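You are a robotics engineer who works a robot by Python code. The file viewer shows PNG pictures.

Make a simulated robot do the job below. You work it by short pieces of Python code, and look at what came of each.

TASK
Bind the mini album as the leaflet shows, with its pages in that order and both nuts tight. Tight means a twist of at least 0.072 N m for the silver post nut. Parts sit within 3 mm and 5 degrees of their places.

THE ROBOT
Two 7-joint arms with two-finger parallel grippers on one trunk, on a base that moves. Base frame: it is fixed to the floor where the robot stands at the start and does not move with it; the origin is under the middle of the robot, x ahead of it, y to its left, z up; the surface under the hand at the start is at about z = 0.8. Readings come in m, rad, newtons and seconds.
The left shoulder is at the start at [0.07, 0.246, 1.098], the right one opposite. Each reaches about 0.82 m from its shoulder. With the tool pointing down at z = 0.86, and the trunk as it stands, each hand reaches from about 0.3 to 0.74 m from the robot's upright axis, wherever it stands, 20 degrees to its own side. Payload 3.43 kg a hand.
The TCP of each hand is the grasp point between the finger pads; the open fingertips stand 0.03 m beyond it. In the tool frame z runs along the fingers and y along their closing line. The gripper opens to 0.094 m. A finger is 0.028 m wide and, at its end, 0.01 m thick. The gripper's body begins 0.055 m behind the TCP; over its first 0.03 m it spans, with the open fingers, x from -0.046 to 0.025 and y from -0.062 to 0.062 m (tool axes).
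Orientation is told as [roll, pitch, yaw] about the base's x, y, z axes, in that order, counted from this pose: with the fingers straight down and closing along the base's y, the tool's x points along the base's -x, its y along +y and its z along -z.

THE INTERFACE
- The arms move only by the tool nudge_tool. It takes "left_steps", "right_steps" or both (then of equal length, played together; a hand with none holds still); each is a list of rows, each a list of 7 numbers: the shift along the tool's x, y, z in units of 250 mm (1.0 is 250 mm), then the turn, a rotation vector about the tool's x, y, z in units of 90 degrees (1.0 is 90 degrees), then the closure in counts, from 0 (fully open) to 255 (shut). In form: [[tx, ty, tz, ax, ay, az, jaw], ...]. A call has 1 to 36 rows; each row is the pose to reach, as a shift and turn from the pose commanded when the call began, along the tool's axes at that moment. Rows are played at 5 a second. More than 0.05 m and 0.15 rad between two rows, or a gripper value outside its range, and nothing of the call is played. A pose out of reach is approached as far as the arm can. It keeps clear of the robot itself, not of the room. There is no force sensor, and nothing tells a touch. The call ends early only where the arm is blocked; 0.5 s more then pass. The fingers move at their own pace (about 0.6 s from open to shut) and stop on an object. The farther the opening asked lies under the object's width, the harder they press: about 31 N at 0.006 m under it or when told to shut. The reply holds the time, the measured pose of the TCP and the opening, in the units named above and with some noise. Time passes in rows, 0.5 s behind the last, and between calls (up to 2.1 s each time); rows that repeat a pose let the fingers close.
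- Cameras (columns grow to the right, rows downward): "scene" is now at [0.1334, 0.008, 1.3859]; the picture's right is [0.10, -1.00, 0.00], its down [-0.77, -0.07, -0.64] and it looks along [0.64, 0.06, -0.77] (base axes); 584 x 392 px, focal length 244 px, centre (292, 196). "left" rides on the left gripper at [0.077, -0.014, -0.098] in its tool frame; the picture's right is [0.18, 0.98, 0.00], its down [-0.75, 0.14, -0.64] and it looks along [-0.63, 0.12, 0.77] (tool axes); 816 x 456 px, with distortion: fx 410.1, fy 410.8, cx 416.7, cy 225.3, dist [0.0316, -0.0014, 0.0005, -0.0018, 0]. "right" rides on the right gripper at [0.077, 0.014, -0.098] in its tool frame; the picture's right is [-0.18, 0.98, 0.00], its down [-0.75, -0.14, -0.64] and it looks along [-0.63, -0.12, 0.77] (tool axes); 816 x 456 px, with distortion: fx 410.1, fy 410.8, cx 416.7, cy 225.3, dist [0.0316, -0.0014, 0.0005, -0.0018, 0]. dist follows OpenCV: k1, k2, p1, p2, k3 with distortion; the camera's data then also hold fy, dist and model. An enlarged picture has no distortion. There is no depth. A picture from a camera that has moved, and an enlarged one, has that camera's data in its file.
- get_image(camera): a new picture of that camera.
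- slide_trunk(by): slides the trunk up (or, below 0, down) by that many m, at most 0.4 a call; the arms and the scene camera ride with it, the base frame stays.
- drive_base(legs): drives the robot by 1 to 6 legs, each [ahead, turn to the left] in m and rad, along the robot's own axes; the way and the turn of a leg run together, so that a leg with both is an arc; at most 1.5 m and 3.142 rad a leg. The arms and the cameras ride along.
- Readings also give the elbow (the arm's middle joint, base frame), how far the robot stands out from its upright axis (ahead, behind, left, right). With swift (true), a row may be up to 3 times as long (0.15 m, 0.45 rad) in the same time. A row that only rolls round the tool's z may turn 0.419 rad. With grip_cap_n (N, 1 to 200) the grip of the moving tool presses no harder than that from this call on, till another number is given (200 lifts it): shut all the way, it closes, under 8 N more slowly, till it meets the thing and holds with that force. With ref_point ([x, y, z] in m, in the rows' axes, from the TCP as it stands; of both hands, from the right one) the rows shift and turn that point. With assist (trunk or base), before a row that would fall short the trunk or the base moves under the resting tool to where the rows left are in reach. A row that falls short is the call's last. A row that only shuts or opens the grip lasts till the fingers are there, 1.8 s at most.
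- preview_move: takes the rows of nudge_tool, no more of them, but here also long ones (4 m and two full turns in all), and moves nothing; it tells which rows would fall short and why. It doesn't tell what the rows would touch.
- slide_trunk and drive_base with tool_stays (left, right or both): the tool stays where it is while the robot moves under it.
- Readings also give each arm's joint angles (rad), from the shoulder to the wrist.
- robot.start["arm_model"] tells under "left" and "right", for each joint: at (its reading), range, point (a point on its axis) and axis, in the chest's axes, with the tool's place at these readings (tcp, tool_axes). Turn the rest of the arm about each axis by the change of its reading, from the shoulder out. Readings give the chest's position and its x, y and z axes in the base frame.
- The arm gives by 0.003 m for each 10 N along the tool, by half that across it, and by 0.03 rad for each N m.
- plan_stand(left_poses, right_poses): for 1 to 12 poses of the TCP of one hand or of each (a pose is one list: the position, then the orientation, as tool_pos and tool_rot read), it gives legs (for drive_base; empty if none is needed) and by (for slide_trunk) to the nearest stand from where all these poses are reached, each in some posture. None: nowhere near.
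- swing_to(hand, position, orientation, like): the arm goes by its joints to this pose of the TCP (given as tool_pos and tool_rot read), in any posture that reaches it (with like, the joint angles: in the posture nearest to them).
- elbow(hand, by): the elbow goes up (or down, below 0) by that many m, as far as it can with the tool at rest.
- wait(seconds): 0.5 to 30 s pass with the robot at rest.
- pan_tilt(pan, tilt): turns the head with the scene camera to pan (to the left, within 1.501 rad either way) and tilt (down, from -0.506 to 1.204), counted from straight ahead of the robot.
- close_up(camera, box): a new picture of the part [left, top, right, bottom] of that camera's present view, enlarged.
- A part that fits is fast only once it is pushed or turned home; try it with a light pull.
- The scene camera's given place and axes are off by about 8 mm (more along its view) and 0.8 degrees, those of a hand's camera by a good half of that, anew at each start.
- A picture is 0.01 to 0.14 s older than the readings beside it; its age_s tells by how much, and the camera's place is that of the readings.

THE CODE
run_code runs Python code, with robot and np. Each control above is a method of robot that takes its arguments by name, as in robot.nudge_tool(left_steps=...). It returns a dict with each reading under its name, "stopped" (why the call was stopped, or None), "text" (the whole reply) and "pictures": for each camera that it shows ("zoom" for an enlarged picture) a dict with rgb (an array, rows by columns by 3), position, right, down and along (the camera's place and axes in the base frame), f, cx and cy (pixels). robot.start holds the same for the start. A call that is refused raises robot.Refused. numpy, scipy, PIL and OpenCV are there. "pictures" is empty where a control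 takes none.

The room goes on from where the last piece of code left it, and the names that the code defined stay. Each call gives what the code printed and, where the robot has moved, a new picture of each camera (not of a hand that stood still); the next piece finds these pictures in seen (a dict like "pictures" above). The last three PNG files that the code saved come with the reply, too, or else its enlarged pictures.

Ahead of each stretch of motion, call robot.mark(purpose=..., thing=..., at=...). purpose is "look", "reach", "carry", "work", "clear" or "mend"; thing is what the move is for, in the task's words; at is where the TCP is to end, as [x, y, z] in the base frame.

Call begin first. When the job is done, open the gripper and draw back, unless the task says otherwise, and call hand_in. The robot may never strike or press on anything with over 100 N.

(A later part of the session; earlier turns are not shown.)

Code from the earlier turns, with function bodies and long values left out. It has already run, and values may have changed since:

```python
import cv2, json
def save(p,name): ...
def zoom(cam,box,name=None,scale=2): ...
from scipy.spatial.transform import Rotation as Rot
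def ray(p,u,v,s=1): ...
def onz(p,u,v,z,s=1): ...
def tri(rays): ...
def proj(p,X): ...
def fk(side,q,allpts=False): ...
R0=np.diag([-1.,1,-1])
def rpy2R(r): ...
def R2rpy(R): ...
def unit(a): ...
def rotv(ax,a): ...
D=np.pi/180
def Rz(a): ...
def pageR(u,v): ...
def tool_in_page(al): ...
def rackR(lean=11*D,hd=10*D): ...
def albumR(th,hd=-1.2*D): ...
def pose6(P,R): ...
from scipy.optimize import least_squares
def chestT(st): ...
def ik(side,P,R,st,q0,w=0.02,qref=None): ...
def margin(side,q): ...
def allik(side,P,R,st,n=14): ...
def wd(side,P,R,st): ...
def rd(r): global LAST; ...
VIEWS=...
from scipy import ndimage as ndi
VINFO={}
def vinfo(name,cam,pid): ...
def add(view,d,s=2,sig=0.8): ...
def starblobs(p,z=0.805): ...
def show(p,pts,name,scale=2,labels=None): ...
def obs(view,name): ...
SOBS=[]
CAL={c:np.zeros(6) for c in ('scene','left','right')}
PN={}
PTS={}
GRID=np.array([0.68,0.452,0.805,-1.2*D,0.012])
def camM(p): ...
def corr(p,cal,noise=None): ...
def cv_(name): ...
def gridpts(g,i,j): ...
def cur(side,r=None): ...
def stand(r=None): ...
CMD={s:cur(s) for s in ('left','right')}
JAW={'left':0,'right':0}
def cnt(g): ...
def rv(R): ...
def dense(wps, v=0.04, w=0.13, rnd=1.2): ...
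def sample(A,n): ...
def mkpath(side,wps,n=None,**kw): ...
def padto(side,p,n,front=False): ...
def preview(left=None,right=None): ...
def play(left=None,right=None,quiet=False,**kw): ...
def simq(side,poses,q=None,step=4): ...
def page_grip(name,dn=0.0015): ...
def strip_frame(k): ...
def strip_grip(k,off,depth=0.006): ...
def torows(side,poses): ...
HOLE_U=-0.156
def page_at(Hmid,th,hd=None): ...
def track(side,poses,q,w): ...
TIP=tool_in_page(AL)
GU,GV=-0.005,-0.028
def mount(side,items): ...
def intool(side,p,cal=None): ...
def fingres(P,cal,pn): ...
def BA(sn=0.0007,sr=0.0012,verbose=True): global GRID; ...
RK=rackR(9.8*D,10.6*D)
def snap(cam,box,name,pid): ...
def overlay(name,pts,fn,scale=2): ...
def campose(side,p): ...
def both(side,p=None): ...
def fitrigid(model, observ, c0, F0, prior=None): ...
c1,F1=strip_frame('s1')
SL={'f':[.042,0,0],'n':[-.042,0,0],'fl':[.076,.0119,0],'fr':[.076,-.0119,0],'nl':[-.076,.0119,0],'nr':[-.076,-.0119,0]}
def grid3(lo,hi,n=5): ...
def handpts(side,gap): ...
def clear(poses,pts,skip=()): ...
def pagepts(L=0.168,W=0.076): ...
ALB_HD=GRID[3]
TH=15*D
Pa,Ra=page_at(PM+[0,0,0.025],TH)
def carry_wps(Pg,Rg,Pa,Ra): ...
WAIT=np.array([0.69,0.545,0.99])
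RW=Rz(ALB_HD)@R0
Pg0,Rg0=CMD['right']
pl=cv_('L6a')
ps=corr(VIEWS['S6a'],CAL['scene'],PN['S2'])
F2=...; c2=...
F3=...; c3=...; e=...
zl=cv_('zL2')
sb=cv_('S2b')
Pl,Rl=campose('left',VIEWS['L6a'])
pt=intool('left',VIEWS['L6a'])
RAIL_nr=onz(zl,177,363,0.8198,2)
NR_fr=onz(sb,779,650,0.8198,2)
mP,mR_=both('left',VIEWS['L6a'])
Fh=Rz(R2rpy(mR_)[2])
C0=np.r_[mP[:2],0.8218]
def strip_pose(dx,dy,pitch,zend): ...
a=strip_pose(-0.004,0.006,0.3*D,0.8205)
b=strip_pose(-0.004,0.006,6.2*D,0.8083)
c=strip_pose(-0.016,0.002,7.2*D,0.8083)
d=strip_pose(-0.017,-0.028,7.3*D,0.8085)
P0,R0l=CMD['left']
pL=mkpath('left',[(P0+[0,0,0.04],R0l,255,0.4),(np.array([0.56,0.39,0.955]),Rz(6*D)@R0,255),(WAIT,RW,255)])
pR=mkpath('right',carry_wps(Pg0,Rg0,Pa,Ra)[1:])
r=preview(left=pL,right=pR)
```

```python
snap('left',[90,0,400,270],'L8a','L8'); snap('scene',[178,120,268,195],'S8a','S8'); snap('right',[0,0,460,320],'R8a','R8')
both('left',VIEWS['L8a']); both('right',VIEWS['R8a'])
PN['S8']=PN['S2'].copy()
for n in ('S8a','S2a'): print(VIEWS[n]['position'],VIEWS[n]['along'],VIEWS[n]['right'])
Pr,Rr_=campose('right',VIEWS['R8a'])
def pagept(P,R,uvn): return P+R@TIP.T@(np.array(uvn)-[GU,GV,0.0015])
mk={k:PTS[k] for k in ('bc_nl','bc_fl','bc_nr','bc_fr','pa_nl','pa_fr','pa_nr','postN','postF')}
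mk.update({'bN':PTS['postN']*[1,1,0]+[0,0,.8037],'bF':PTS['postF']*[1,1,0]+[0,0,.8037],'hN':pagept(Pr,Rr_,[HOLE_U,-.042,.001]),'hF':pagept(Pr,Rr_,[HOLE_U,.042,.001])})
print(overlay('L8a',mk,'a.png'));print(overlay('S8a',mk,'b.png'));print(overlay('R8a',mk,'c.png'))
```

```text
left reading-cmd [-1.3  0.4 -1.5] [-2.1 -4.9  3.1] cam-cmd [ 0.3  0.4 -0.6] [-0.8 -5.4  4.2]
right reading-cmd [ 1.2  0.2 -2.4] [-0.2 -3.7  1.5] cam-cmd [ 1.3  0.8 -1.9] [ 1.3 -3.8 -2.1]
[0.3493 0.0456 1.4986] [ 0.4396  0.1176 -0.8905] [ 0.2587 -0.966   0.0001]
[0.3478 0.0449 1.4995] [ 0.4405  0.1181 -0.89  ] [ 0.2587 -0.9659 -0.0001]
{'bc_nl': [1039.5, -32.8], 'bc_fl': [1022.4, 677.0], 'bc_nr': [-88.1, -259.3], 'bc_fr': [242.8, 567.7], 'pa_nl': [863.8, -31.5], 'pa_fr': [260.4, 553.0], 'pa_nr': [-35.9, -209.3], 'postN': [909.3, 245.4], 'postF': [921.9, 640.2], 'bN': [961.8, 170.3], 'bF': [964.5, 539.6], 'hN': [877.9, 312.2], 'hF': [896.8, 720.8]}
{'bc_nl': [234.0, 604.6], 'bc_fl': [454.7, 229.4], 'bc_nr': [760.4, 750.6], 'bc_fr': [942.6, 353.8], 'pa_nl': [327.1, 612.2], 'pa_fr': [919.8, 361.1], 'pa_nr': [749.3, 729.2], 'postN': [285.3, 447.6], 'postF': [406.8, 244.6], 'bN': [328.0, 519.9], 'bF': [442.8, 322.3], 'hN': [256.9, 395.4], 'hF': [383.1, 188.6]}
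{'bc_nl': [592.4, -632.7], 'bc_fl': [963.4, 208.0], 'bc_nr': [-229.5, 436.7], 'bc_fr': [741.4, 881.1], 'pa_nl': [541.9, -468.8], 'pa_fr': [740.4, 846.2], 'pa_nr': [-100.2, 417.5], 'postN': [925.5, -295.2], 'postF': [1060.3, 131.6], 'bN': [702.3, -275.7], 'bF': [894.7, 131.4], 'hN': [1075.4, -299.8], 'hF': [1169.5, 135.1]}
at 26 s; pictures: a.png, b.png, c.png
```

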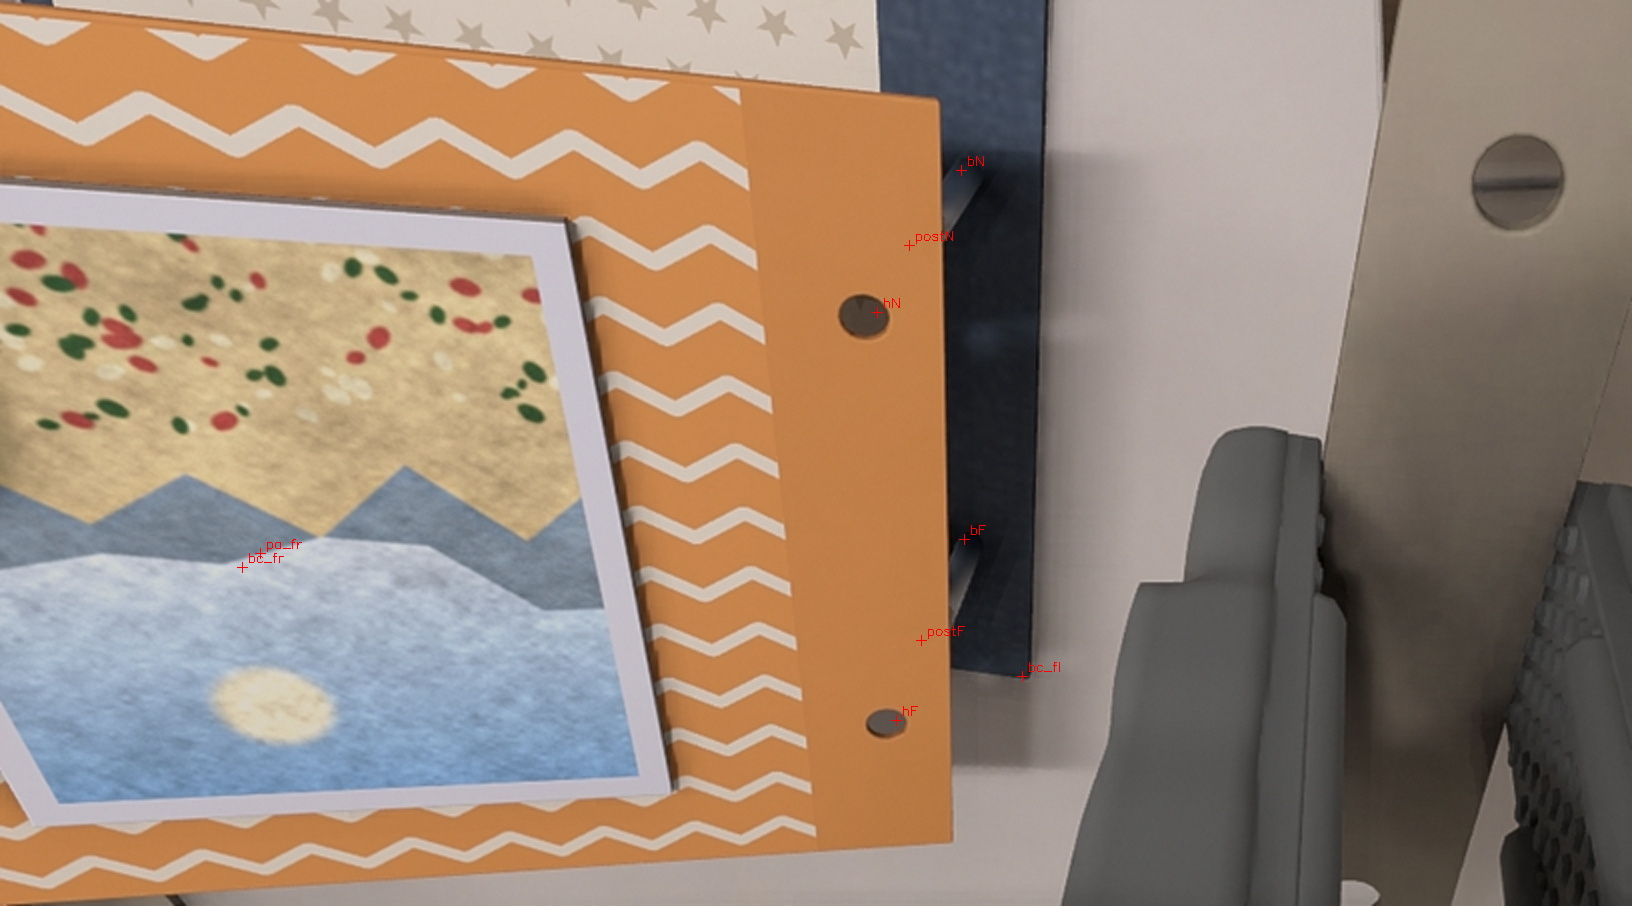

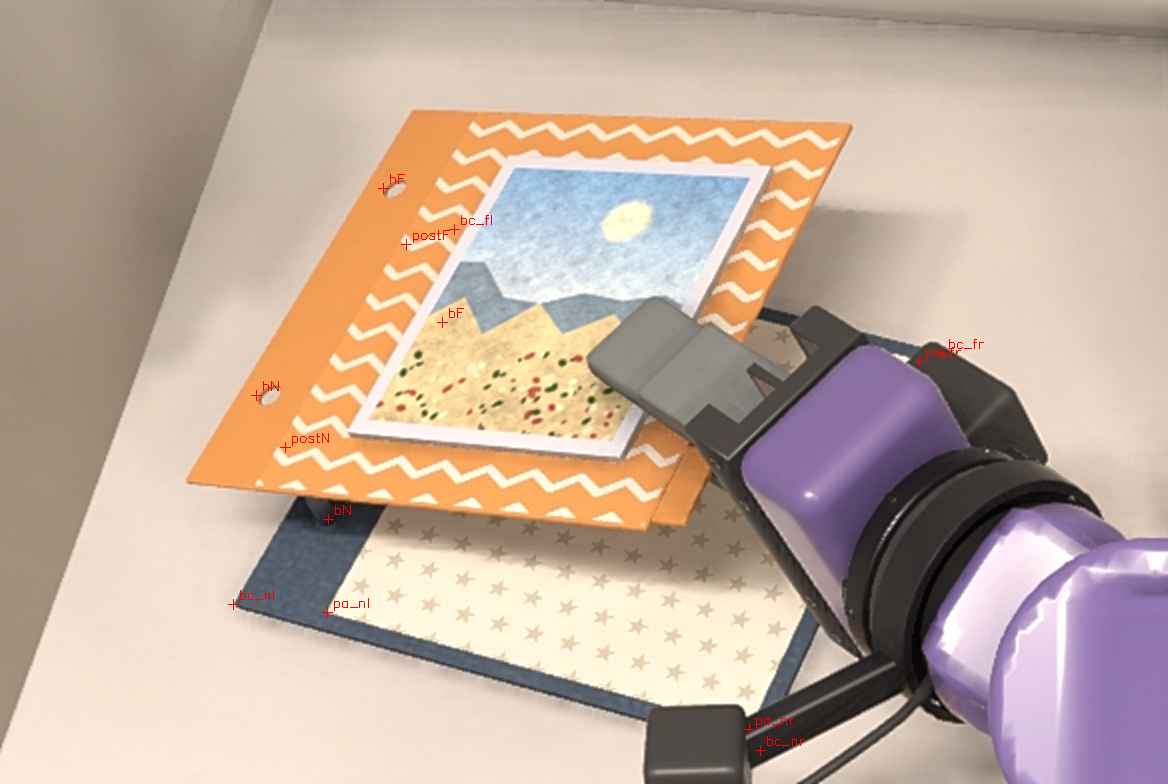

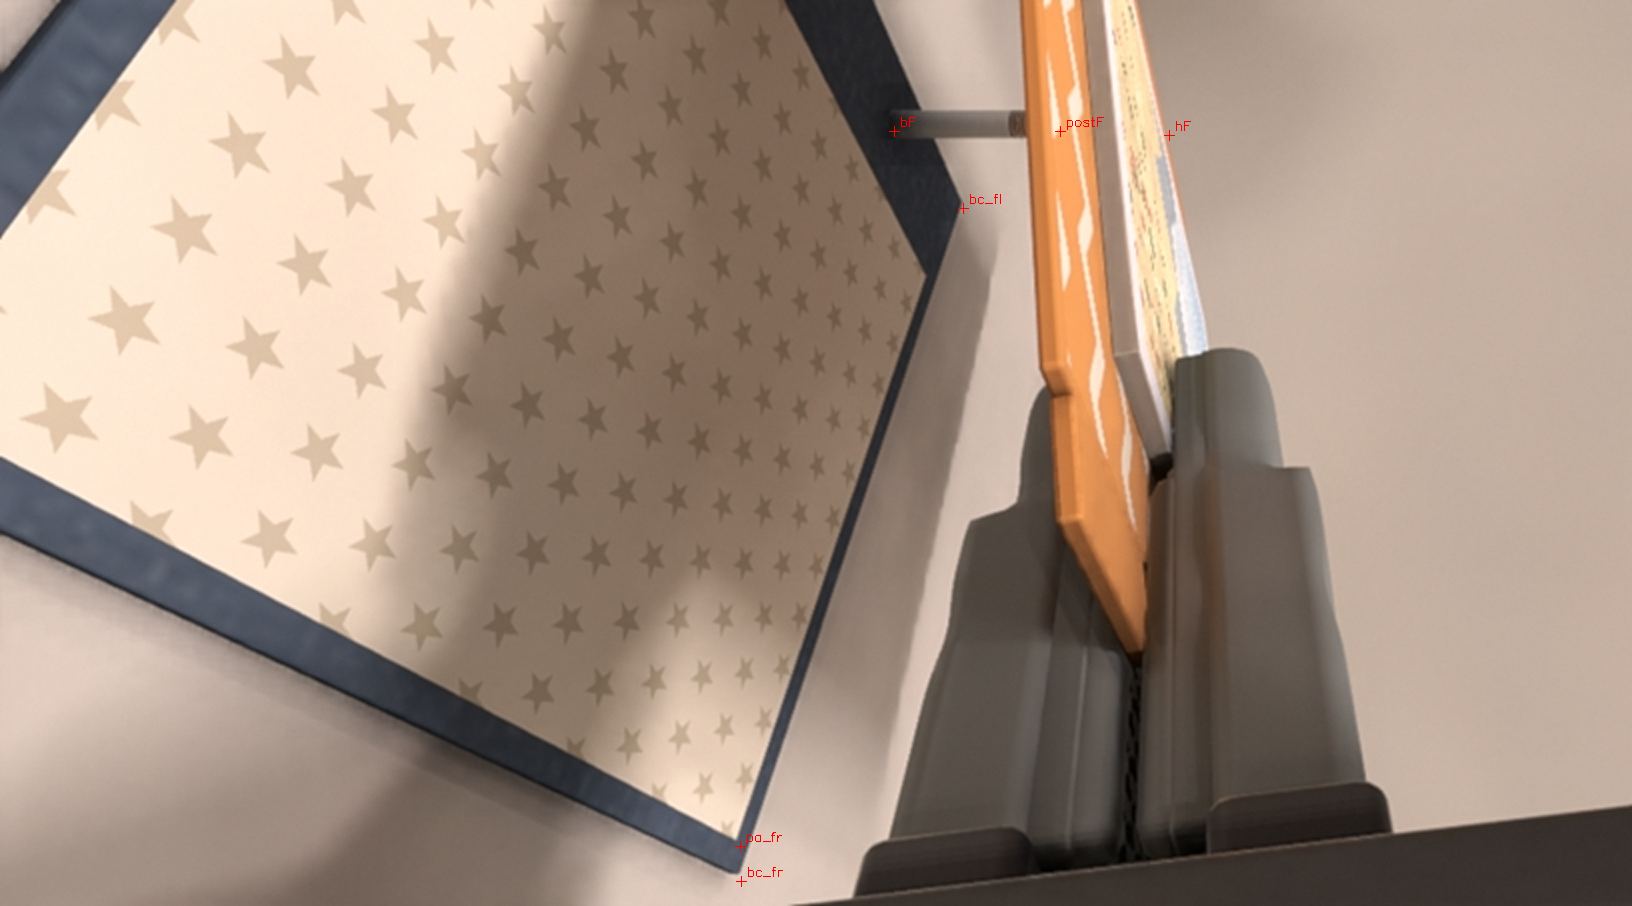

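```python
IJ=np.array(sorted({(o[1],o[2]) for o in SOBS}))
def gray(p): return cv2.cvtColor(np.asarray(p['rgb']).astype(np.uint8),cv2.COLOR_RGB2GRAY).astype(np.float32)
def findstars(name,keep=lambda i,j:True):
    p=cv_(name); g=ndi.gaussian_filter(gray(p),0.8); out=[]
    rgb=np.asarray(p['rgb']).astype(float)
    for i,j in IJ:
        if not keep(i,j): continue
        X=gridpts(GRID,[i],[j])[0]; uv=proj(p,np.array([X,X+[.001,0,0],X+[0,.001,0]])); A=np.stack([uv[1]-uv[0],uv[2]-uv[0]],1); c=uv[0].copy(); ok=True
        for it in range(4):
            s=np.linspace(-5,5,41); a,b=np.meshgrid(s,s); U=c[0]+A[0,0]*a+A[0,1]*b-.5; V=c[1]+A[1,0]*a+A[1,1]*b-.5
            if U.min()<0 or V.min()<0 or U.max()>g.shape[1]-1 or V.max()>g.shape[0]-1: ok=False;break
            w=ndi.map_coordinates(g,[V,U],order=1); r=np.hypot(a,b); ring=(r>4)&(r<5)
            co=np.linalg.lstsq(np.c_[np.ones(ring.sum()),a[ring],b[ring]],w[ring],rcond=None)[0]; bg=co[0]+co[1]*a+co[2]*b
            dd=np.maximum(0,(bg-w)/bg-0.03)*(r<4)
            if dd.sum()<1: ok=False;break
            sh=np.array([(dd*a).sum(),(dd*b).sum()])/dd.sum(); c=c+A@sh
        if not ok: continue
        col=rgb[int(V[20,38]),int(U[20,38])]
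        if np.std((w-bg)[ring]/bg[ring])<0.025 and np.hypot(*sh)<0.05 and 0.06<dd[r<0.8].mean()<0.35 and col[2]/col[0]>0.62 and np.linalg.norm(np.linalg.solve(A,c-uv[0]))<3: out.append((name,i,j,c[0],c[1]))
    return out
def refine(name,stars=(),pts=(),sn=0.0008,sr=0.0015):
    cam,pid=VINFO[name]; X=[gridpts(GRID,[o[1]],[o[2]])[0] for o in stars]+[np.array(a) for a,b in pts]; uv=np.array([o[3:] for o in stars]+[np.array(b)/2 for a,b in pts]); X=np.array(X)
    def f(x): return np.r_[((proj(corr(VIEWS[name],CAL[cam],x),X)-uv)/0.5).ravel(),x/np.array([sn]*3+[sr]*3)]
    s=least_squares(f,np.zeros(6),x_scale=1e-3,loss='soft_l1'); PN[pid]=s.x
    print(name,len(X),'noise',np.round(s.x*1e3,1),'rms px',round(float(np.sqrt(np.mean((s.fun[:-6]*.5)**2))),2))
st={n:findstars(n) for n in ('L8a','S8a','R8a')}
refine('L8a',st['L8a'],[(PTS['bc_fl'],(1030,678))]); refine('S8a',st['S8a'],[(PTS['bc_nl'],(236,604)),(PTS['pa_nl'],(329,612))]); refine('R8a',st['R8a'])
pl,ps=cv_('L8a'),cv_('S8a')
HN,e1=tri([ray(pl,863.5,316,2),ray(ps,268,396.5,2)]); HF,e2=tri([ray(pl,886,723,2),ray(ps,395,189,2)])
print(HN,HF,e1,e2,np.linalg.norm(HN-HF)); print((HN-PTS['postN'])*1e3,(HF-PTS['postF'])*1e3)
PGM={'hN':[0,-.042,0],'hF':[0,.042,0],'sN':[-.012,-.076,0],'sF':[-.012,.076,0],'oN':[.154,-.076,0],'oF':[.154,.076,0]}
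c,F,e=fitrigid(PGM,[(pl,'hN',863.5,316),(pl,'hF',886,723),(pl,'sN',940,101),(pl,'sF',953,842),(ps,'hN',268,396.5),(ps,'hF',395,189),(ps,'sN',187,480),(ps,'sF',413,110),(ps,'oF',853,124),(ps,'oN',646,527)],(HN+HF)/2,albumR(TH,ALB_HD))
print(c,rv(F@albumR(TH,ALB_HD).T)*1e3,e)
for k,uv in (('sN',((940,101),(187,480))),('sF',((953,842),(413,110)))): X,_=tri([ray(pl,*uv[0],2),ray(ps,*uv[1],2)]); print(k,F.T@(X-c))
# hole diameter
print(np.linalg.norm(onz(pl,838,316,HN[2],2)-onz(pl,889.5,316,HN[2],2)), np.linalg.norm(onz(cv_('L2a'),1195,285,0.84,2)-onz(cv_('L2a'),1231,285,0.84,2)), np.linalg.norm(onz(cv_('L4a'),551,48,0.822,2)-onz(cv_('L4a'),612,48,0.822,2)))
snap('right',[300,20,380,70],'R8b','R8'); show(VIEWS['R8b'],[],'a.png')
```

```text
L8a 2 noise [-0.  -0.9 -0.1 -0.6 -0.2 -2.1] rms px 0.36
S8a 32 noise [ 0.1 -0.3  0.1 -0.3 -0.2 -0.6] rms px 0.16
R8a 95 noise [ 1.3 -1.2  0.7 -0.3  0.1  1.2] rms px 0.14
[0.7128 0.4614 0.8681] [0.7971 0.4586 0.8681] [np.float64(0.00019616472585255184), np.float64(0.00019616472585245974)] [np.float64(2.3455955916355717e-05), np.float64(2.3455955916702963e-05)] 0.08432247861248489
[ 2.1723 -2.3906 24.4444] [ 2.7134 -2.6044 24.3815]
[0.7554 0.46   0.8677] [-18.9153   0.5936  -1.6387] [ 0.2  0.7  0.5  0.  -0.6 -0.2 -0.  -0.1  1.  -0.7  0.3  0.1 -1.1  0.6  0.3  0.1 -0.5 -0.2 -0.1  0.7]
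sN [-0.0121 -0.0755 -0.0006]
sF [-0.012   0.0758  0.0002]
0.008142733729299498 0.00606946410817592 0.00775617389997744
at 26 s; pictures: a.png
```

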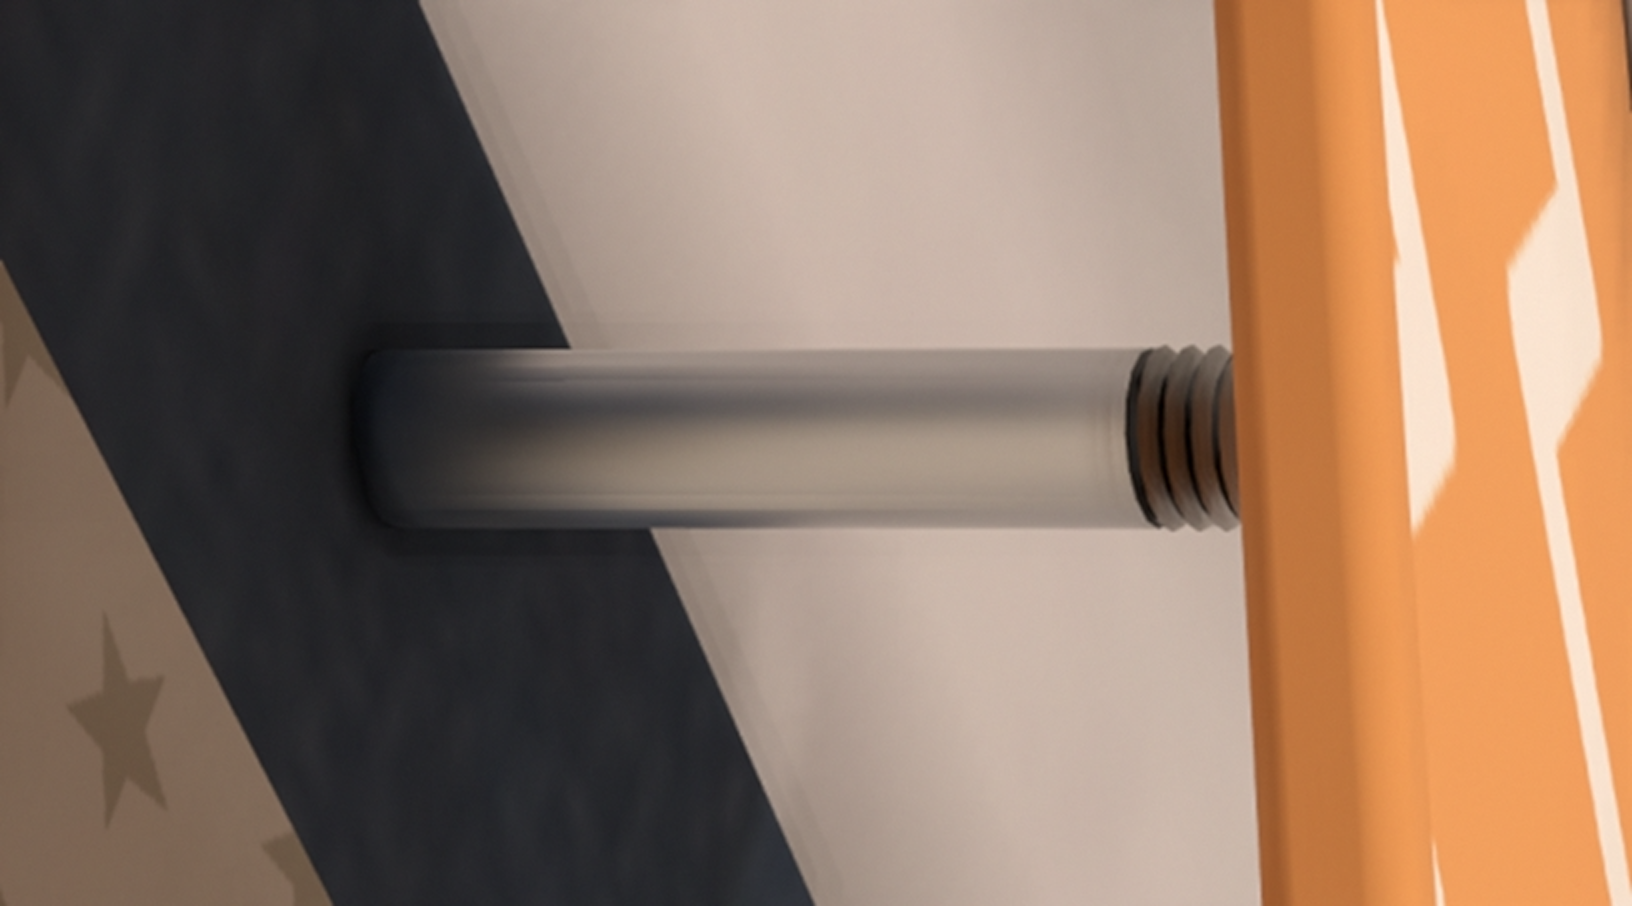

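```python
def shift(side,d,rot=None,about=None,k=0.25,jaw=None,n=None):
    P,R=CMD[side]; P2=P+np.array(d); R2=R
    if rot is not None:
        Q=Rot.from_rotvec(rot).as_matrix(); R2=Q@R
        if about is not None: P2=np.array(about)+Q@(P-np.array(about))+np.array(d)
    return mkpath(side,[(P2,R2,JAW[side] if jaw is None else jaw,k)],rnd=0.7,n=n)
play(right=shift('right',[-0.0025,0.0026,-0.0205]))
```

```text
right t 27.7 pos [0.7173 0.3201 0.8886] err mm [-0.5 -0.4 -0.2] rot mrad [-0.2 -3.7  1.5] gap 0.0057 q [ 1.13 -0.03  1.19  1.17 -0.9   0.55  0.36] el [0.592, -0.1374, 1.095]
at 28 s; pictures: scene, right
```

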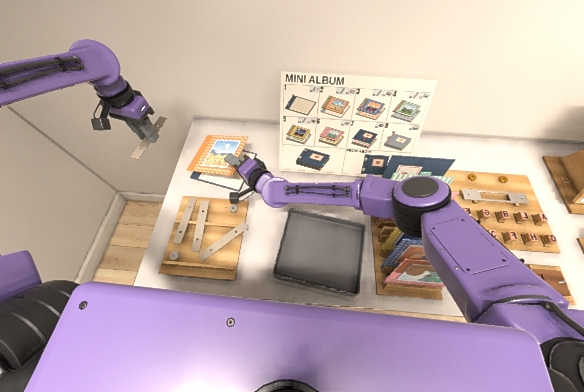

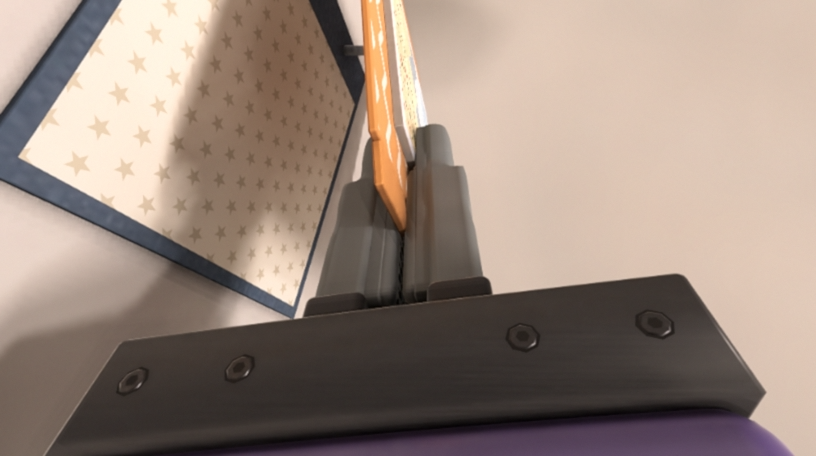

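```python
snap('left',[170,0,370,240],'L9a','L9'); snap('scene',[178,125,258,190],'S9a','S9')
both('left',VIEWS['L9a']); both('right')
PN['L9']=PN['L8'].copy(); PN['S9']=PN['S8'].copy()
mk={k:PTS[k] for k in ('bc_nl','bc_fl','pa_nl','postN','postF')}
print(overlay('L9a',mk,'a.png'));print(overlay('S9a',mk,'b.png'))
```

```text
left reading-cmd [-1.3  0.5 -1.5] [-2.1 -4.9  3.1] cam-cmd [ 0.4  0.4 -0.6] [-0.9 -5.5  4.2]
right reading-cmd [-0.5 -0.4 -0.2] [-0.2 -3.7  1.5] cam-cmd [ 0.1 -0.7  0.7] [ 1.1 -4.2 -2.1]
{'bc_nl': [987.4, -35.7], 'bc_fl': [967.5, 763.2], 'pa_nl': [789.7, -33.7], 'postN': [841.5, 277.9], 'postF': [855.1, 722.1]}
{'bc_nl': [241.4, 636.7], 'bc_fl': [495.8, 203.9], 'pa_nl': [348.8, 645.5], 'postN': [300.6, 455.6], 'postF': [440.6, 221.4]}
at 28 s; pictures: a.png, b.png
```

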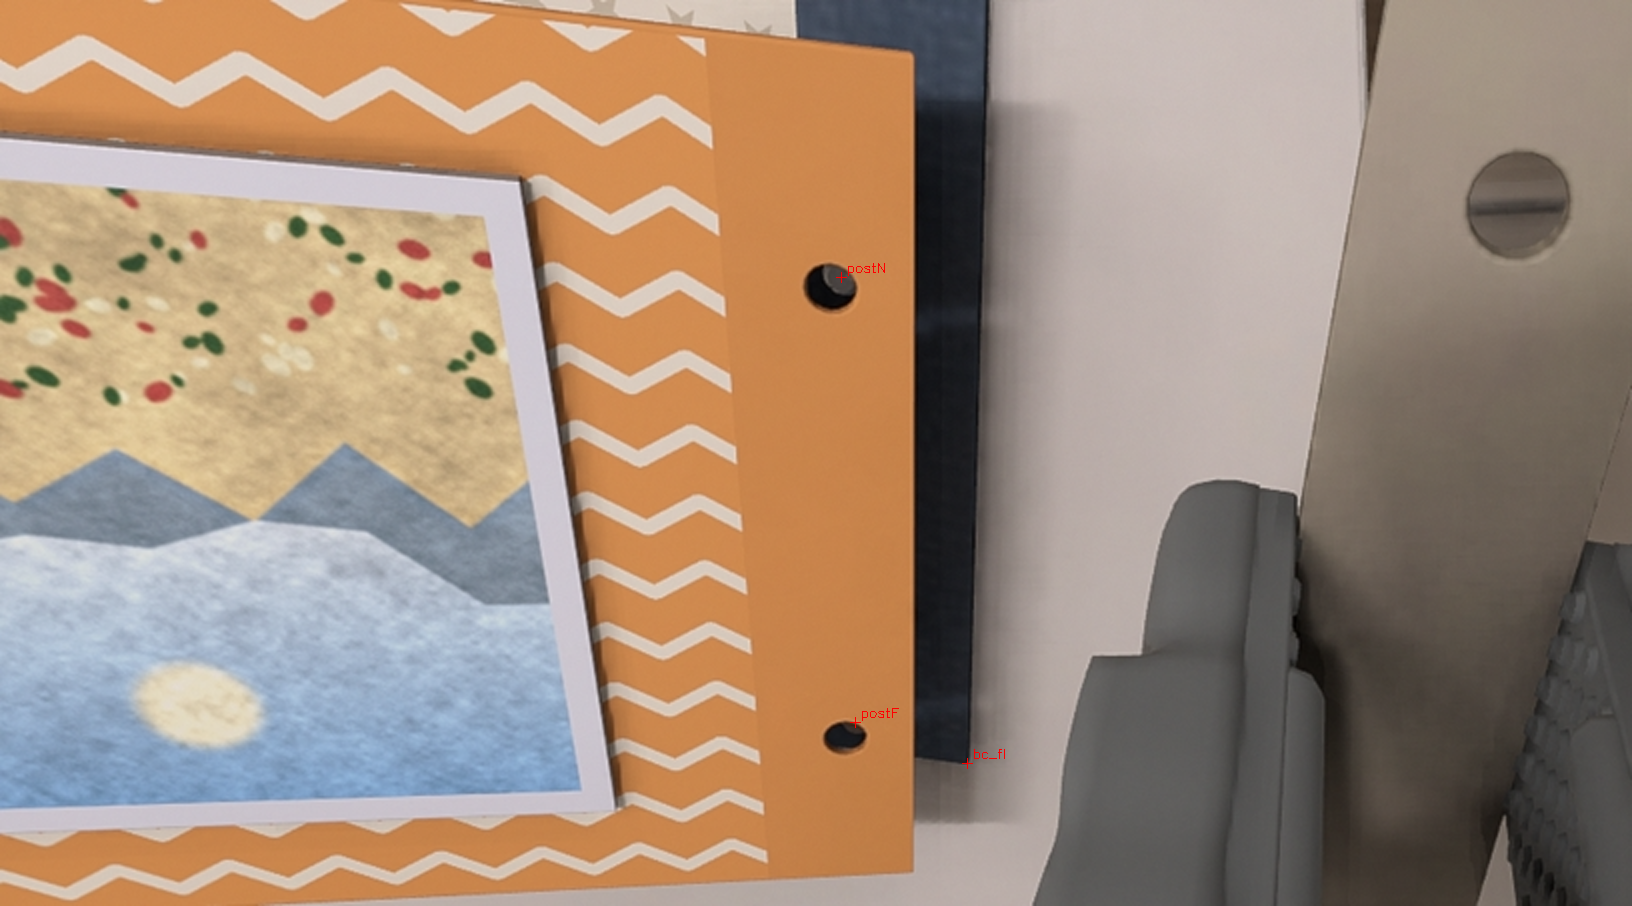

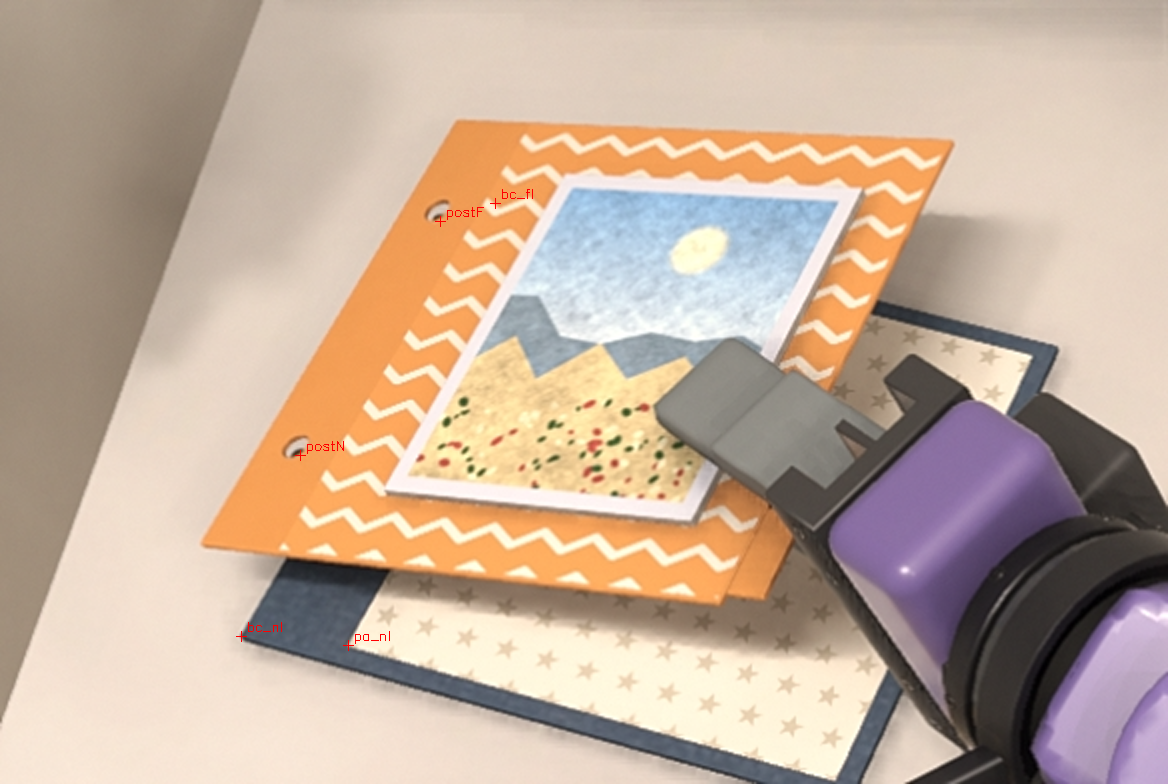

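```python
refine('S9a',findstars('S9a'),[(PTS['bc_nl'],(241,637))])
pl,ps=cv_('L9a'),cv_('S9a')
HN,e1=tri([ray(pl,830.5,288,2),ray(ps,296,447,2)]); HF,e2=tri([ray(pl,845,737,2),ray(ps,439,211,2)])
print(e1,e2,(HN-PTS['postN'])*1e3,(HF-PTS['postF'])*1e3)
HM=(HN+HF)/2
def lowest(P,R,gap,side='right'):
    X=P+handpts(side,gap)@R.T; i=X[:,2].argmin(); return round(X[i,2],4),np.round(handpts(side,gap)[i],3)
P,R=CMD['right']; vax=np.array([np.cos(ALB_HD),np.sin(ALB_HD),0])
for dz,ex in ((-0.015,0),(-0.025,0),(-0.03,0),(-0.035,2),(-0.038,3),(-0.038,4)):
    Q=rotv(vax,-ex*D); P2=HM+Q@(P-HM)+[0,0,dz]; print(dz,ex,P2,lowest(P2,Q@R,0.006),lowest(P2,Q@R,0.02),clear([(P2,Q@R,0)],handpts('right',0.02)))
```

```text
S9a 19 noise [ 0.2 -0.1 -0.1 -0.4 -0.2 -0.7] rms px 0.08
[np.float64(8.779353473139865e-05), np.float64(8.779353473137136e-05)] [np.float64(2.8037355559456433e-05), np.float64(2.8037355559350594e-05)] [-0.1084 -0.5125  4.3997] [ 0.4022 -0.8167  4.2777]
-0.015 0 [0.7178 0.3205 0.8738] (np.float64(0.8356), array([ 0.025, -0.05 , -0.055])) (np.float64(0.8356), array([ 0.025, -0.05 , -0.055])) {'table': (0.035, 0), 'tray': (0.052, 0), 'board': (0.02, 0)}
-0.025 0 [0.7178 0.3205 0.8638] (np.float64(0.8256), array([ 0.025, -0.05 , -0.055])) (np.float64(0.8256), array([ 0.025, -0.05 , -0.055])) {'table': (0.025, 0), 'tray': (0.043, 0), 'board': (0.014, 0)}
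-0.03 0 [0.7178 0.3205 0.8588] (np.float64(0.8206), array([ 0.025, -0.05 , -0.055])) (np.float64(0.8206), array([ 0.025, -0.05 , -0.055])) {'table': (0.02, 0), 'tray': (0.039, 0), 'board': (0.014, 0)}
-0.035 2 [0.7178 0.322  0.8587] (np.float64(0.8224), array([ 0.025, -0.05 , -0.055])) (np.float64(0.8224), array([ 0.025, -0.05 , -0.055])) {'table': (0.021, 0), 'tray': (0.045, 0), 'board': (0.013, 0)}
-0.038 3 [0.7179 0.3229 0.8581] (np.float64(0.8227), array([ 0.025, -0.05 , -0.055])) (np.float64(0.8227), array([ 0.025, -0.05 , -0.055])) {'table': (0.022, 0), 'tray': (0.047, 0), 'board': (0.013, 0)}
-0.038 4 [0.7179 0.3237 0.8606] (np.float64(0.8261), array([ 0.025, -0.05 , -0.055])) (np.float64(0.8261), array([ 0.025, -0.05 , -0.055])) {'table': (0.025, 0), 'tray': (0.053, 0), 'board': (0.014, 0)}
at 28 s; pictures: none, as the robot has not moved
```

```python
P,R=CMD['right']; dxy=np.array([-0.0002,0.0009,0])
Q=rotv(vax,-2*D); P2=HM+Q@(P-HM)+dxy+[0,0,-0.033]
pR=mkpath('right',[(P+dxy+[0,0,-0.002],R,255,0.06),(P+dxy+[0,0,-0.012],R,255,0.1),(P2,Q@R,255,0.2)],rnd=0.6); print(len(pR))
play(right=pR)
snap('left',[170,0,370,240],'L10a','L8'); snap('scene',[178,125,268,195],'S10a','S9')
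print(overlay('L10a',mk,'a.png'));print(overlay('S10a',mk,'b.png'))
```

```text
7
right t 29.5 pos [0.7167 0.3229 0.8602] err mm [-0.9 -0.  -0.5] rot mrad [2.2 1.  1.8] gap 0.0057 q [ 1.09 -0.07  1.18  1.08 -0.94  0.52  0.4 ] el [0.5804, -0.1228, 1.0844]
{'bc_nl': [987.4, -34.9], 'bc_fl': [967.5, 763.5], 'pa_nl': [789.8, -33.0], 'postN': [841.5, 278.6], 'postF': [855.1, 722.5]}
{'bc_nl': [209.4, 591.6], 'bc_fl': [445.7, 189.5], 'pa_nl': [309.2, 599.7], 'postN': [264.3, 423.3], 'postF': [394.5, 205.8]}
at 29 s; pictures: scene, right, a.png, b.png
```

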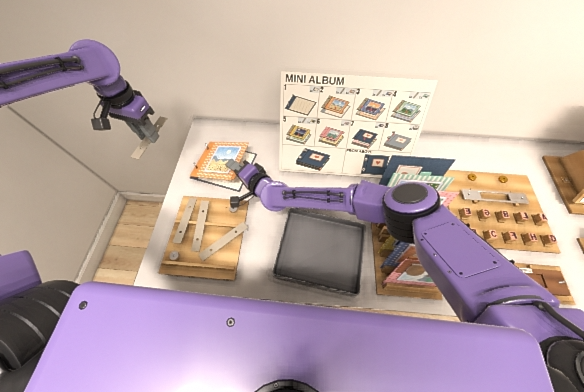

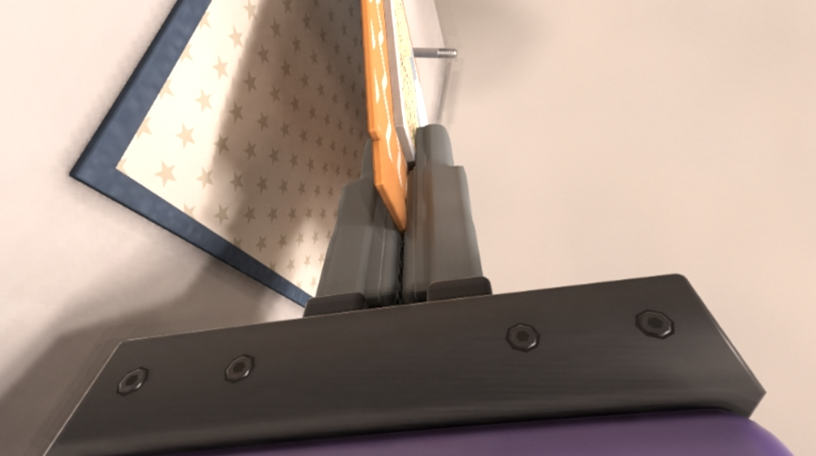

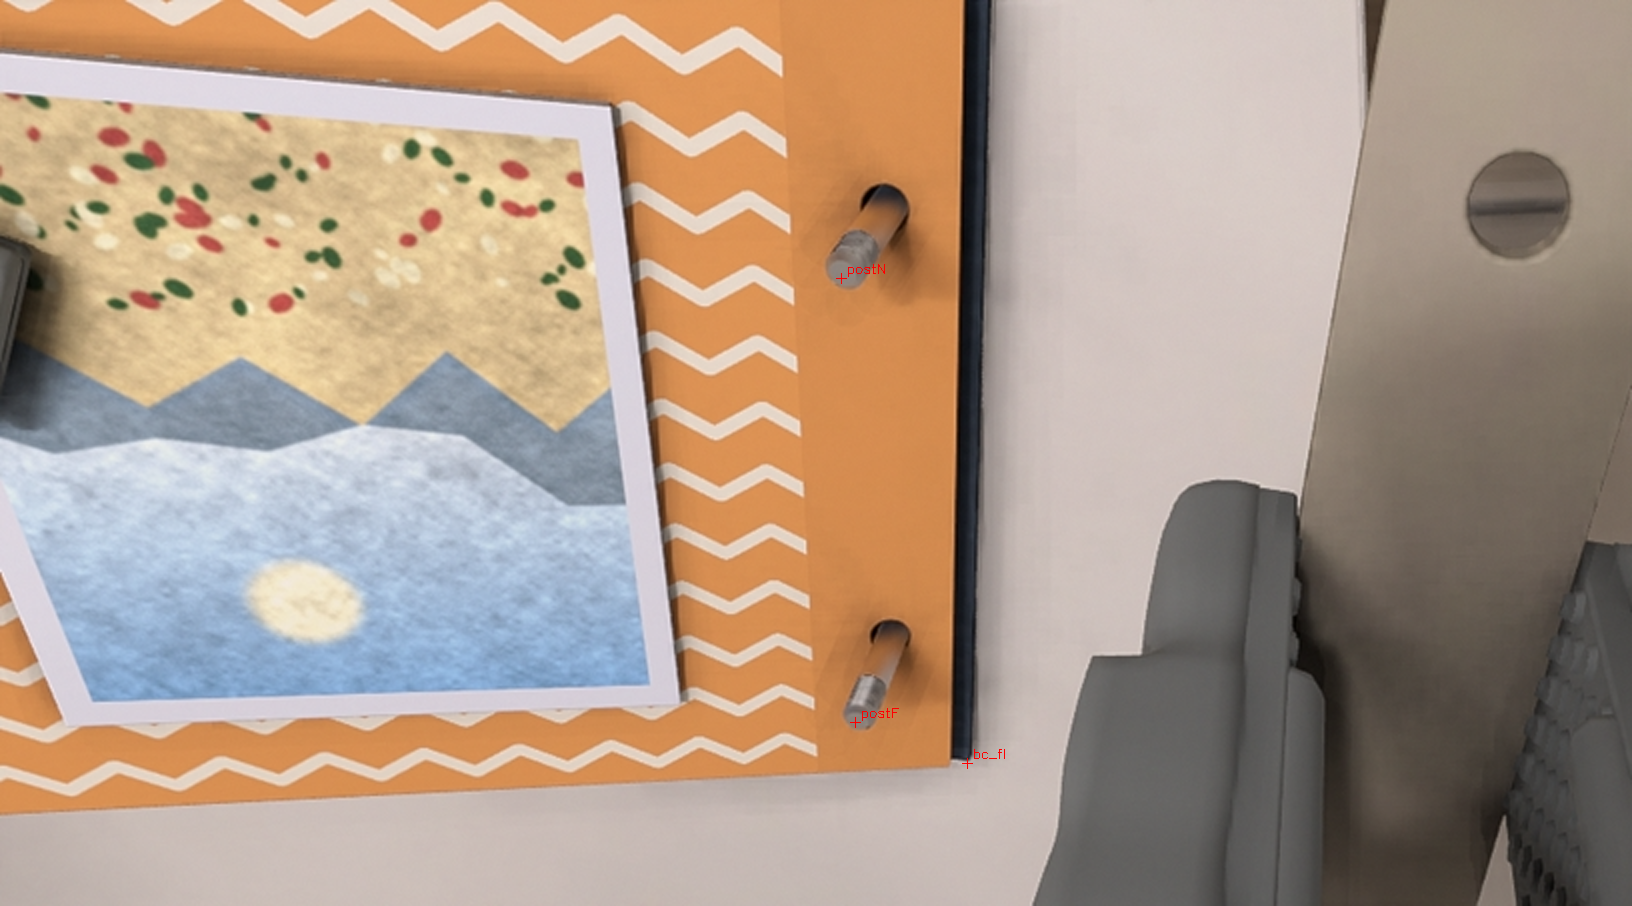

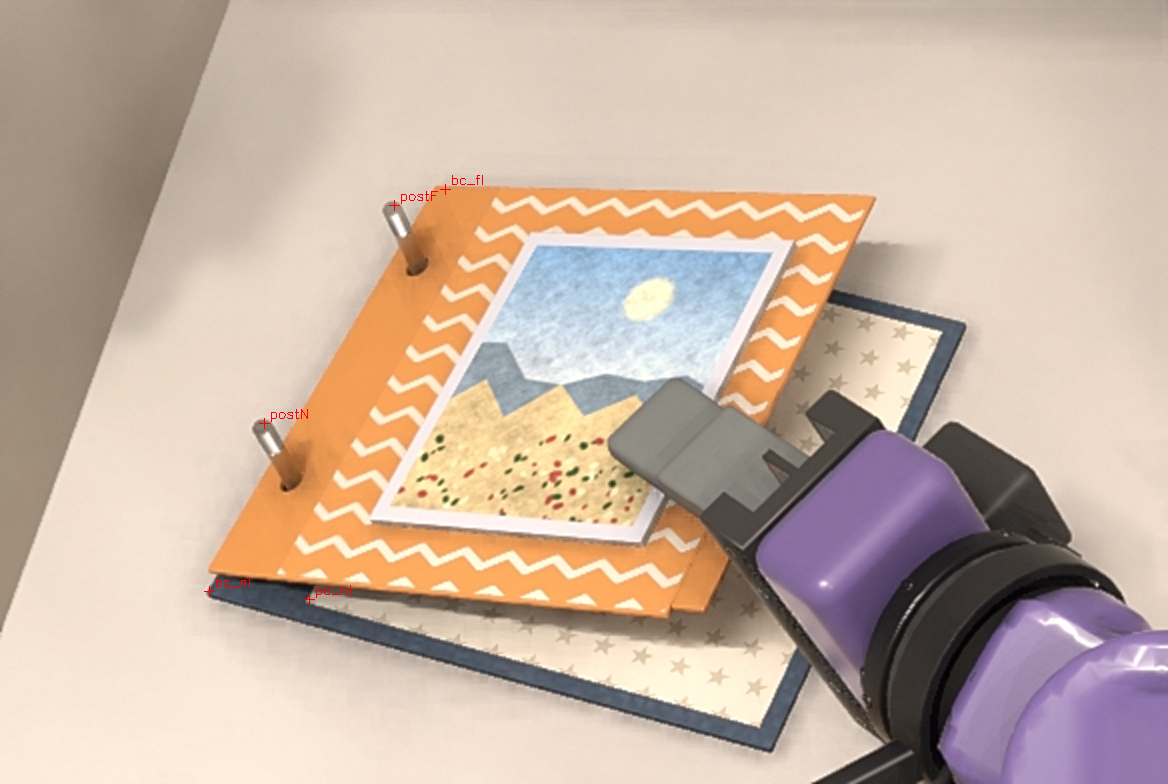

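```python
def inhand_strip(view,ob,x0=0.0,z0=0.0232):
    pt=intool('left',VIEWS[view])
    c,F,e=fitrigid(SL,[(pt,k,u,v) for k,(u,v) in ob.items()],np.array([x0,0,z0]),R0.T,prior=[.01,.0005,.002,.005,.02,.01])
    print('in hand',np.round(c*1e3,1),np.round(rv(F@R0)*1e3,1),e); return c,F
snap('left',[340,10,540,340],'L10b','L8'); show(VIEWS['L10b'],[],'c.png')
def release_wps(stack_top):
    P,R=CMD['right']; uax=np.array([np.sin(ALB_HD),-np.cos(ALB_HD),0])
    for g in np.arange(0.056,0.012,-0.002):
        X=P+np.array([[x,-g/2-0.011,z] for x in(-.014,.014) for z in(.03,.02)])@R.T
        if X[:,2].min()>stack_top+0.005: break
    print('opening',round(g,3),'low finger',X[:,2].min())
    return g,P+uax*0.055+[0,0,0.001]
def to_rack_wps(name,R):
    Pg,Rg=page_grip(name); u,v=RK[:,0],RK[:,1]; g=cnt(0.026)
    Rm=Rg@Rot.from_rotvec(rv(Rg.T@R)*0.6).as_matrix()
    return [(np.array([0.665,0.16,1.0]),Rm,g),(Pg+u*0.085+v*0.15,Rg,g),(Pg+u*0.075,Rg,g),(Pg,Rg,g,0.4)]
def release_and_next(name,stack_top):
    g,Pw=release_wps(stack_top); P,R=CMD['right']; j=cnt(g)
    p=[(P,R,(255+j)/2),(P,R,j),(P,R,j)]; sv=JAW['right']; JAW['right']=j
    p+=mkpath('right',[(Pw,R,j,0.35)]+(to_rack_wps(name,R) if name else []),rnd=1.0); JAW['right']=sv
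    return p
pR=release_and_next('blue',0.804); print(len(pR),clear(pR,handpts('right',0.03),('blue','orange')))
simq('right',pR,step=3);
```

```text
opening 0.056 low finger 0.8137164316943398
33 {'leaflet': (0.054, 6), 'table': (0.023, 0), 'tray': (0.029, 7), 'board': (0.013, 0), 'yellow': (0.007, 29), 'stain': (0.008, 32)}
0 [0.718 0.323 0.861] [ 0.96 -0.03  1.38  1.08 -0.93  0.41  0.21] el [ 0.57 -0.14  1.06] e 0.0
3 [0.718 0.321 0.861] [ 0.88 -0.01  1.5   1.09 -0.91  0.36  0.08] el [ 0.56 -0.14  1.04] e 0.0
6 [0.716 0.281 0.861] [ 0.88  0.14  1.48  1.27 -0.89  0.39  0.04] el [ 0.57 -0.18  1.04] e 0.0
9 [0.699 0.233 0.907] [ 1.13  0.36  1.32  1.59 -0.68  0.32 -0.12] el [ 0.6  -0.24  1.1 ] e 0.0
12 [0.675 0.181 0.974] [ 1.54  0.53  1.1   1.87 -0.51  0.09 -0.2 ] el [ 0.62 -0.29  1.21] e 0.0
15 [0.647 0.109 1.011] [ 1.84  0.71  0.96  2.06 -0.54 -0.25 -0.2 ] el [ 0.6  -0.34  1.27] e 0.0
18 [0.618 0.024 1.031] [ 2.    0.96  0.91  2.21 -0.67 -0.68 -0.17] el [ 0.55 -0.4   1.29] e 0.0
21 [ 0.588 -0.061  1.05 ] [ 2.01  1.26  1.05  2.36 -0.74 -1.21 -0.16] el [ 0.5  -0.46  1.26] e 0.0
24 [ 0.583 -0.162  1.055] [ 1.93  1.61  1.21  2.4  -0.65 -1.66 -0.29] el [ 0.41 -0.49  1.22] e 0.0
27 [ 0.597 -0.252  1.038] [ 1.78  1.81  1.32  2.27 -0.59 -1.84 -0.51] el [ 0.35 -0.5   1.21] e 0.0
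30 [ 0.589 -0.254  0.991] [ 1.65  1.81  1.28  2.28 -0.75 -1.67 -0.65] el [ 0.35 -0.5   1.21] e 0.0
32 [ 0.586 -0.254  0.975] [ 1.6   1.81  1.28  2.27 -0.8  -1.6  -0.7 ] el [ 0.35 -0.5   1.22] e 0.0
at 29 s; pictures: c.png
```

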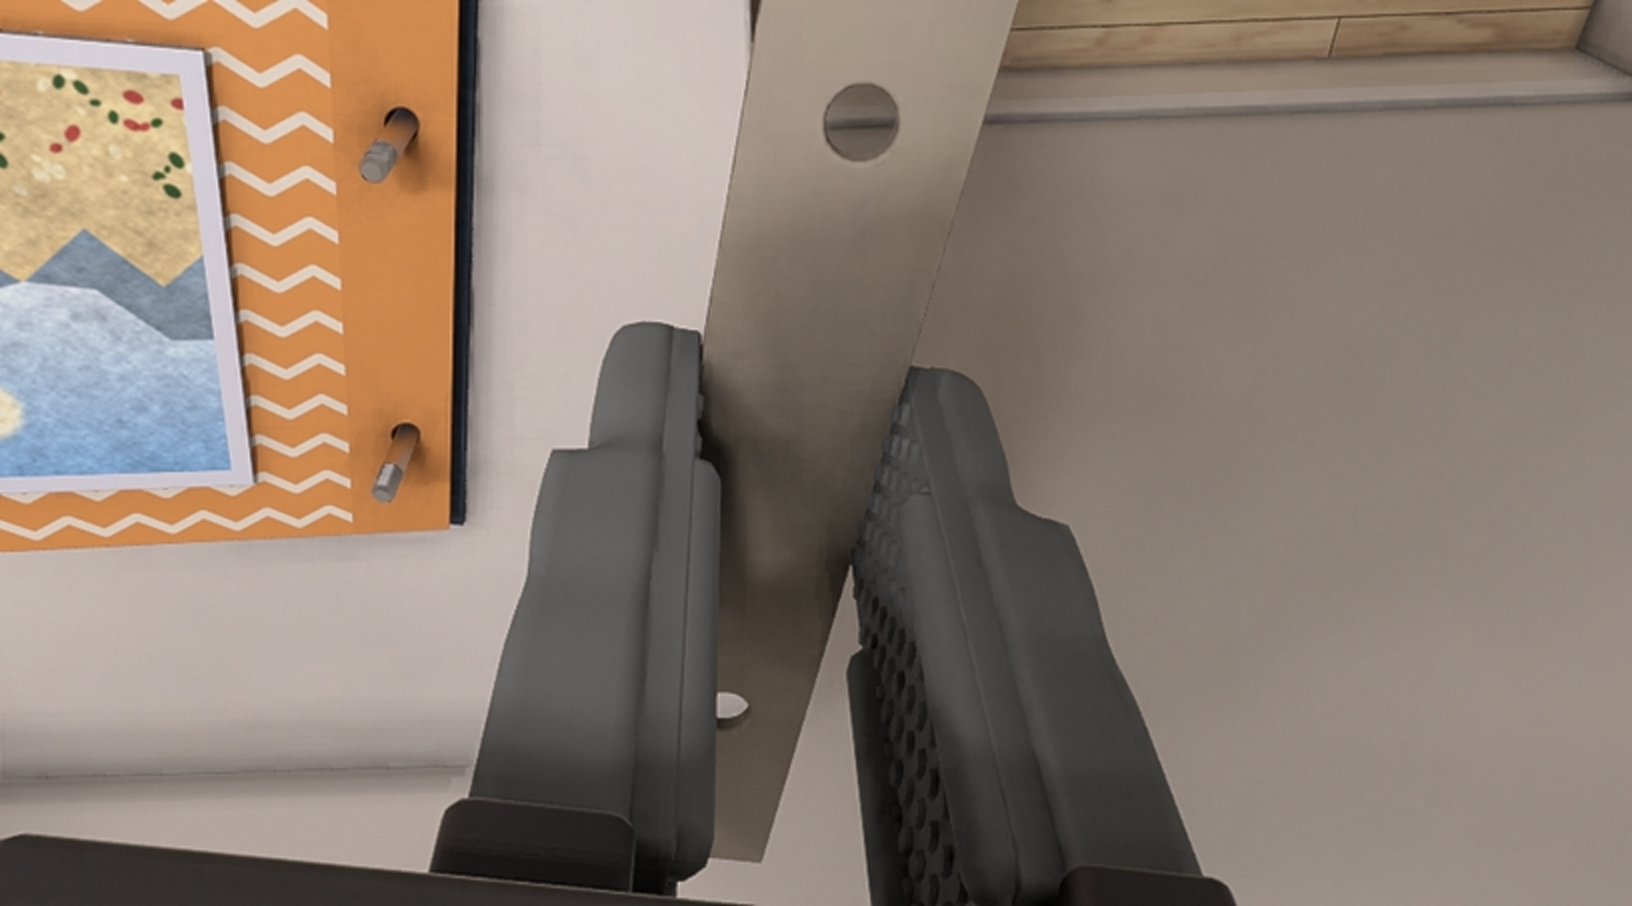

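```python
IH=inhand_strip('L10b',{'n':(861.5,125),'f':(727,710),'fl':(763,861)})
def to_rack_wps(name,R):
    Pg,Rg=page_grip(name); u,v=RK[:,0],RK[:,1]; g=cnt(0.023)
    Rm=Rg@Rot.from_rotvec(rv(Rg.T@R)*0.6).as_matrix()
    return [(np.array([0.67,0.16,1.0]),Rm,g),(Pg+u*0.085+v*0.15,Rg,g),(Pg+u*0.08,Rg,g),(Pg,Rg,g,0.4)]
pR=release_and_next('blue',0.804); print(len(pR),clear(pR,handpts('right',0.023),('blue','orange')))
r=preview(right=pR)
if 'every row' in r['text']:
    robot.mark(purpose='clear',thing='orange page',at=[float(x) for x in pR[8][0]])
    play(right=pR[:9],quiet=True)
    robot.mark(purpose='reach',thing='blue page',at=[float(x) for x in pR[-1][0]])
    play(right=pR[9:])
    snap('left',[90,0,400,270],'L11a','L8'); snap('scene',[178,135,268,195],'S11a','S11')
    print(overlay('L11a',mk,'a.png'));print(overlay('S11a',mk,'b.png'))
```

```text
in hand [-0.   0.  23.4] [-0.1 -5.7 -3.2] [ 0.2  0.  -0.5  0.1  0.3 -0.1 -0.   0.   0.1  0.  -0.3  0.3]
opening 0.056 low finger 0.8137164316943398
34 {'leaflet': (0.054, 6), 'table': (0.023, 0), 'tray': (0.03, 7), 'board': (0.013, 0), 'yellow': (0.011, 33), 'stain': (0.011, 31)}
preview 34 rows: every row is in reach
right t 37.9 pos [ 0.5841 -0.2526  0.9749] err mm [-2.2  1.6 -0.5] rot mrad [ 1.5 -0.1 -2.7] gap 0.0227 q [ 1.99  1.86  0.93  2.28 -0.82 -1.72 -0.61] el [0.342, -0.5001, 1.1843]
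{'bc_nl': [1047.4, -30.5], 'bc_fl': [1029.5, 678.1], 'pa_nl': [872.0, -28.7], 'postN': [918.1, 247.7], 'postF': [929.9, 641.7]}
{'bc_nl': [153.9, 558.4], 'bc_fl': [427.3, 93.2], 'pa_nl': [269.3, 567.9], 'postN': [217.5, 363.8], 'postF': [368.1, 112.1]}
at 38 s; pictures: scene, right, a.png, b.png
```

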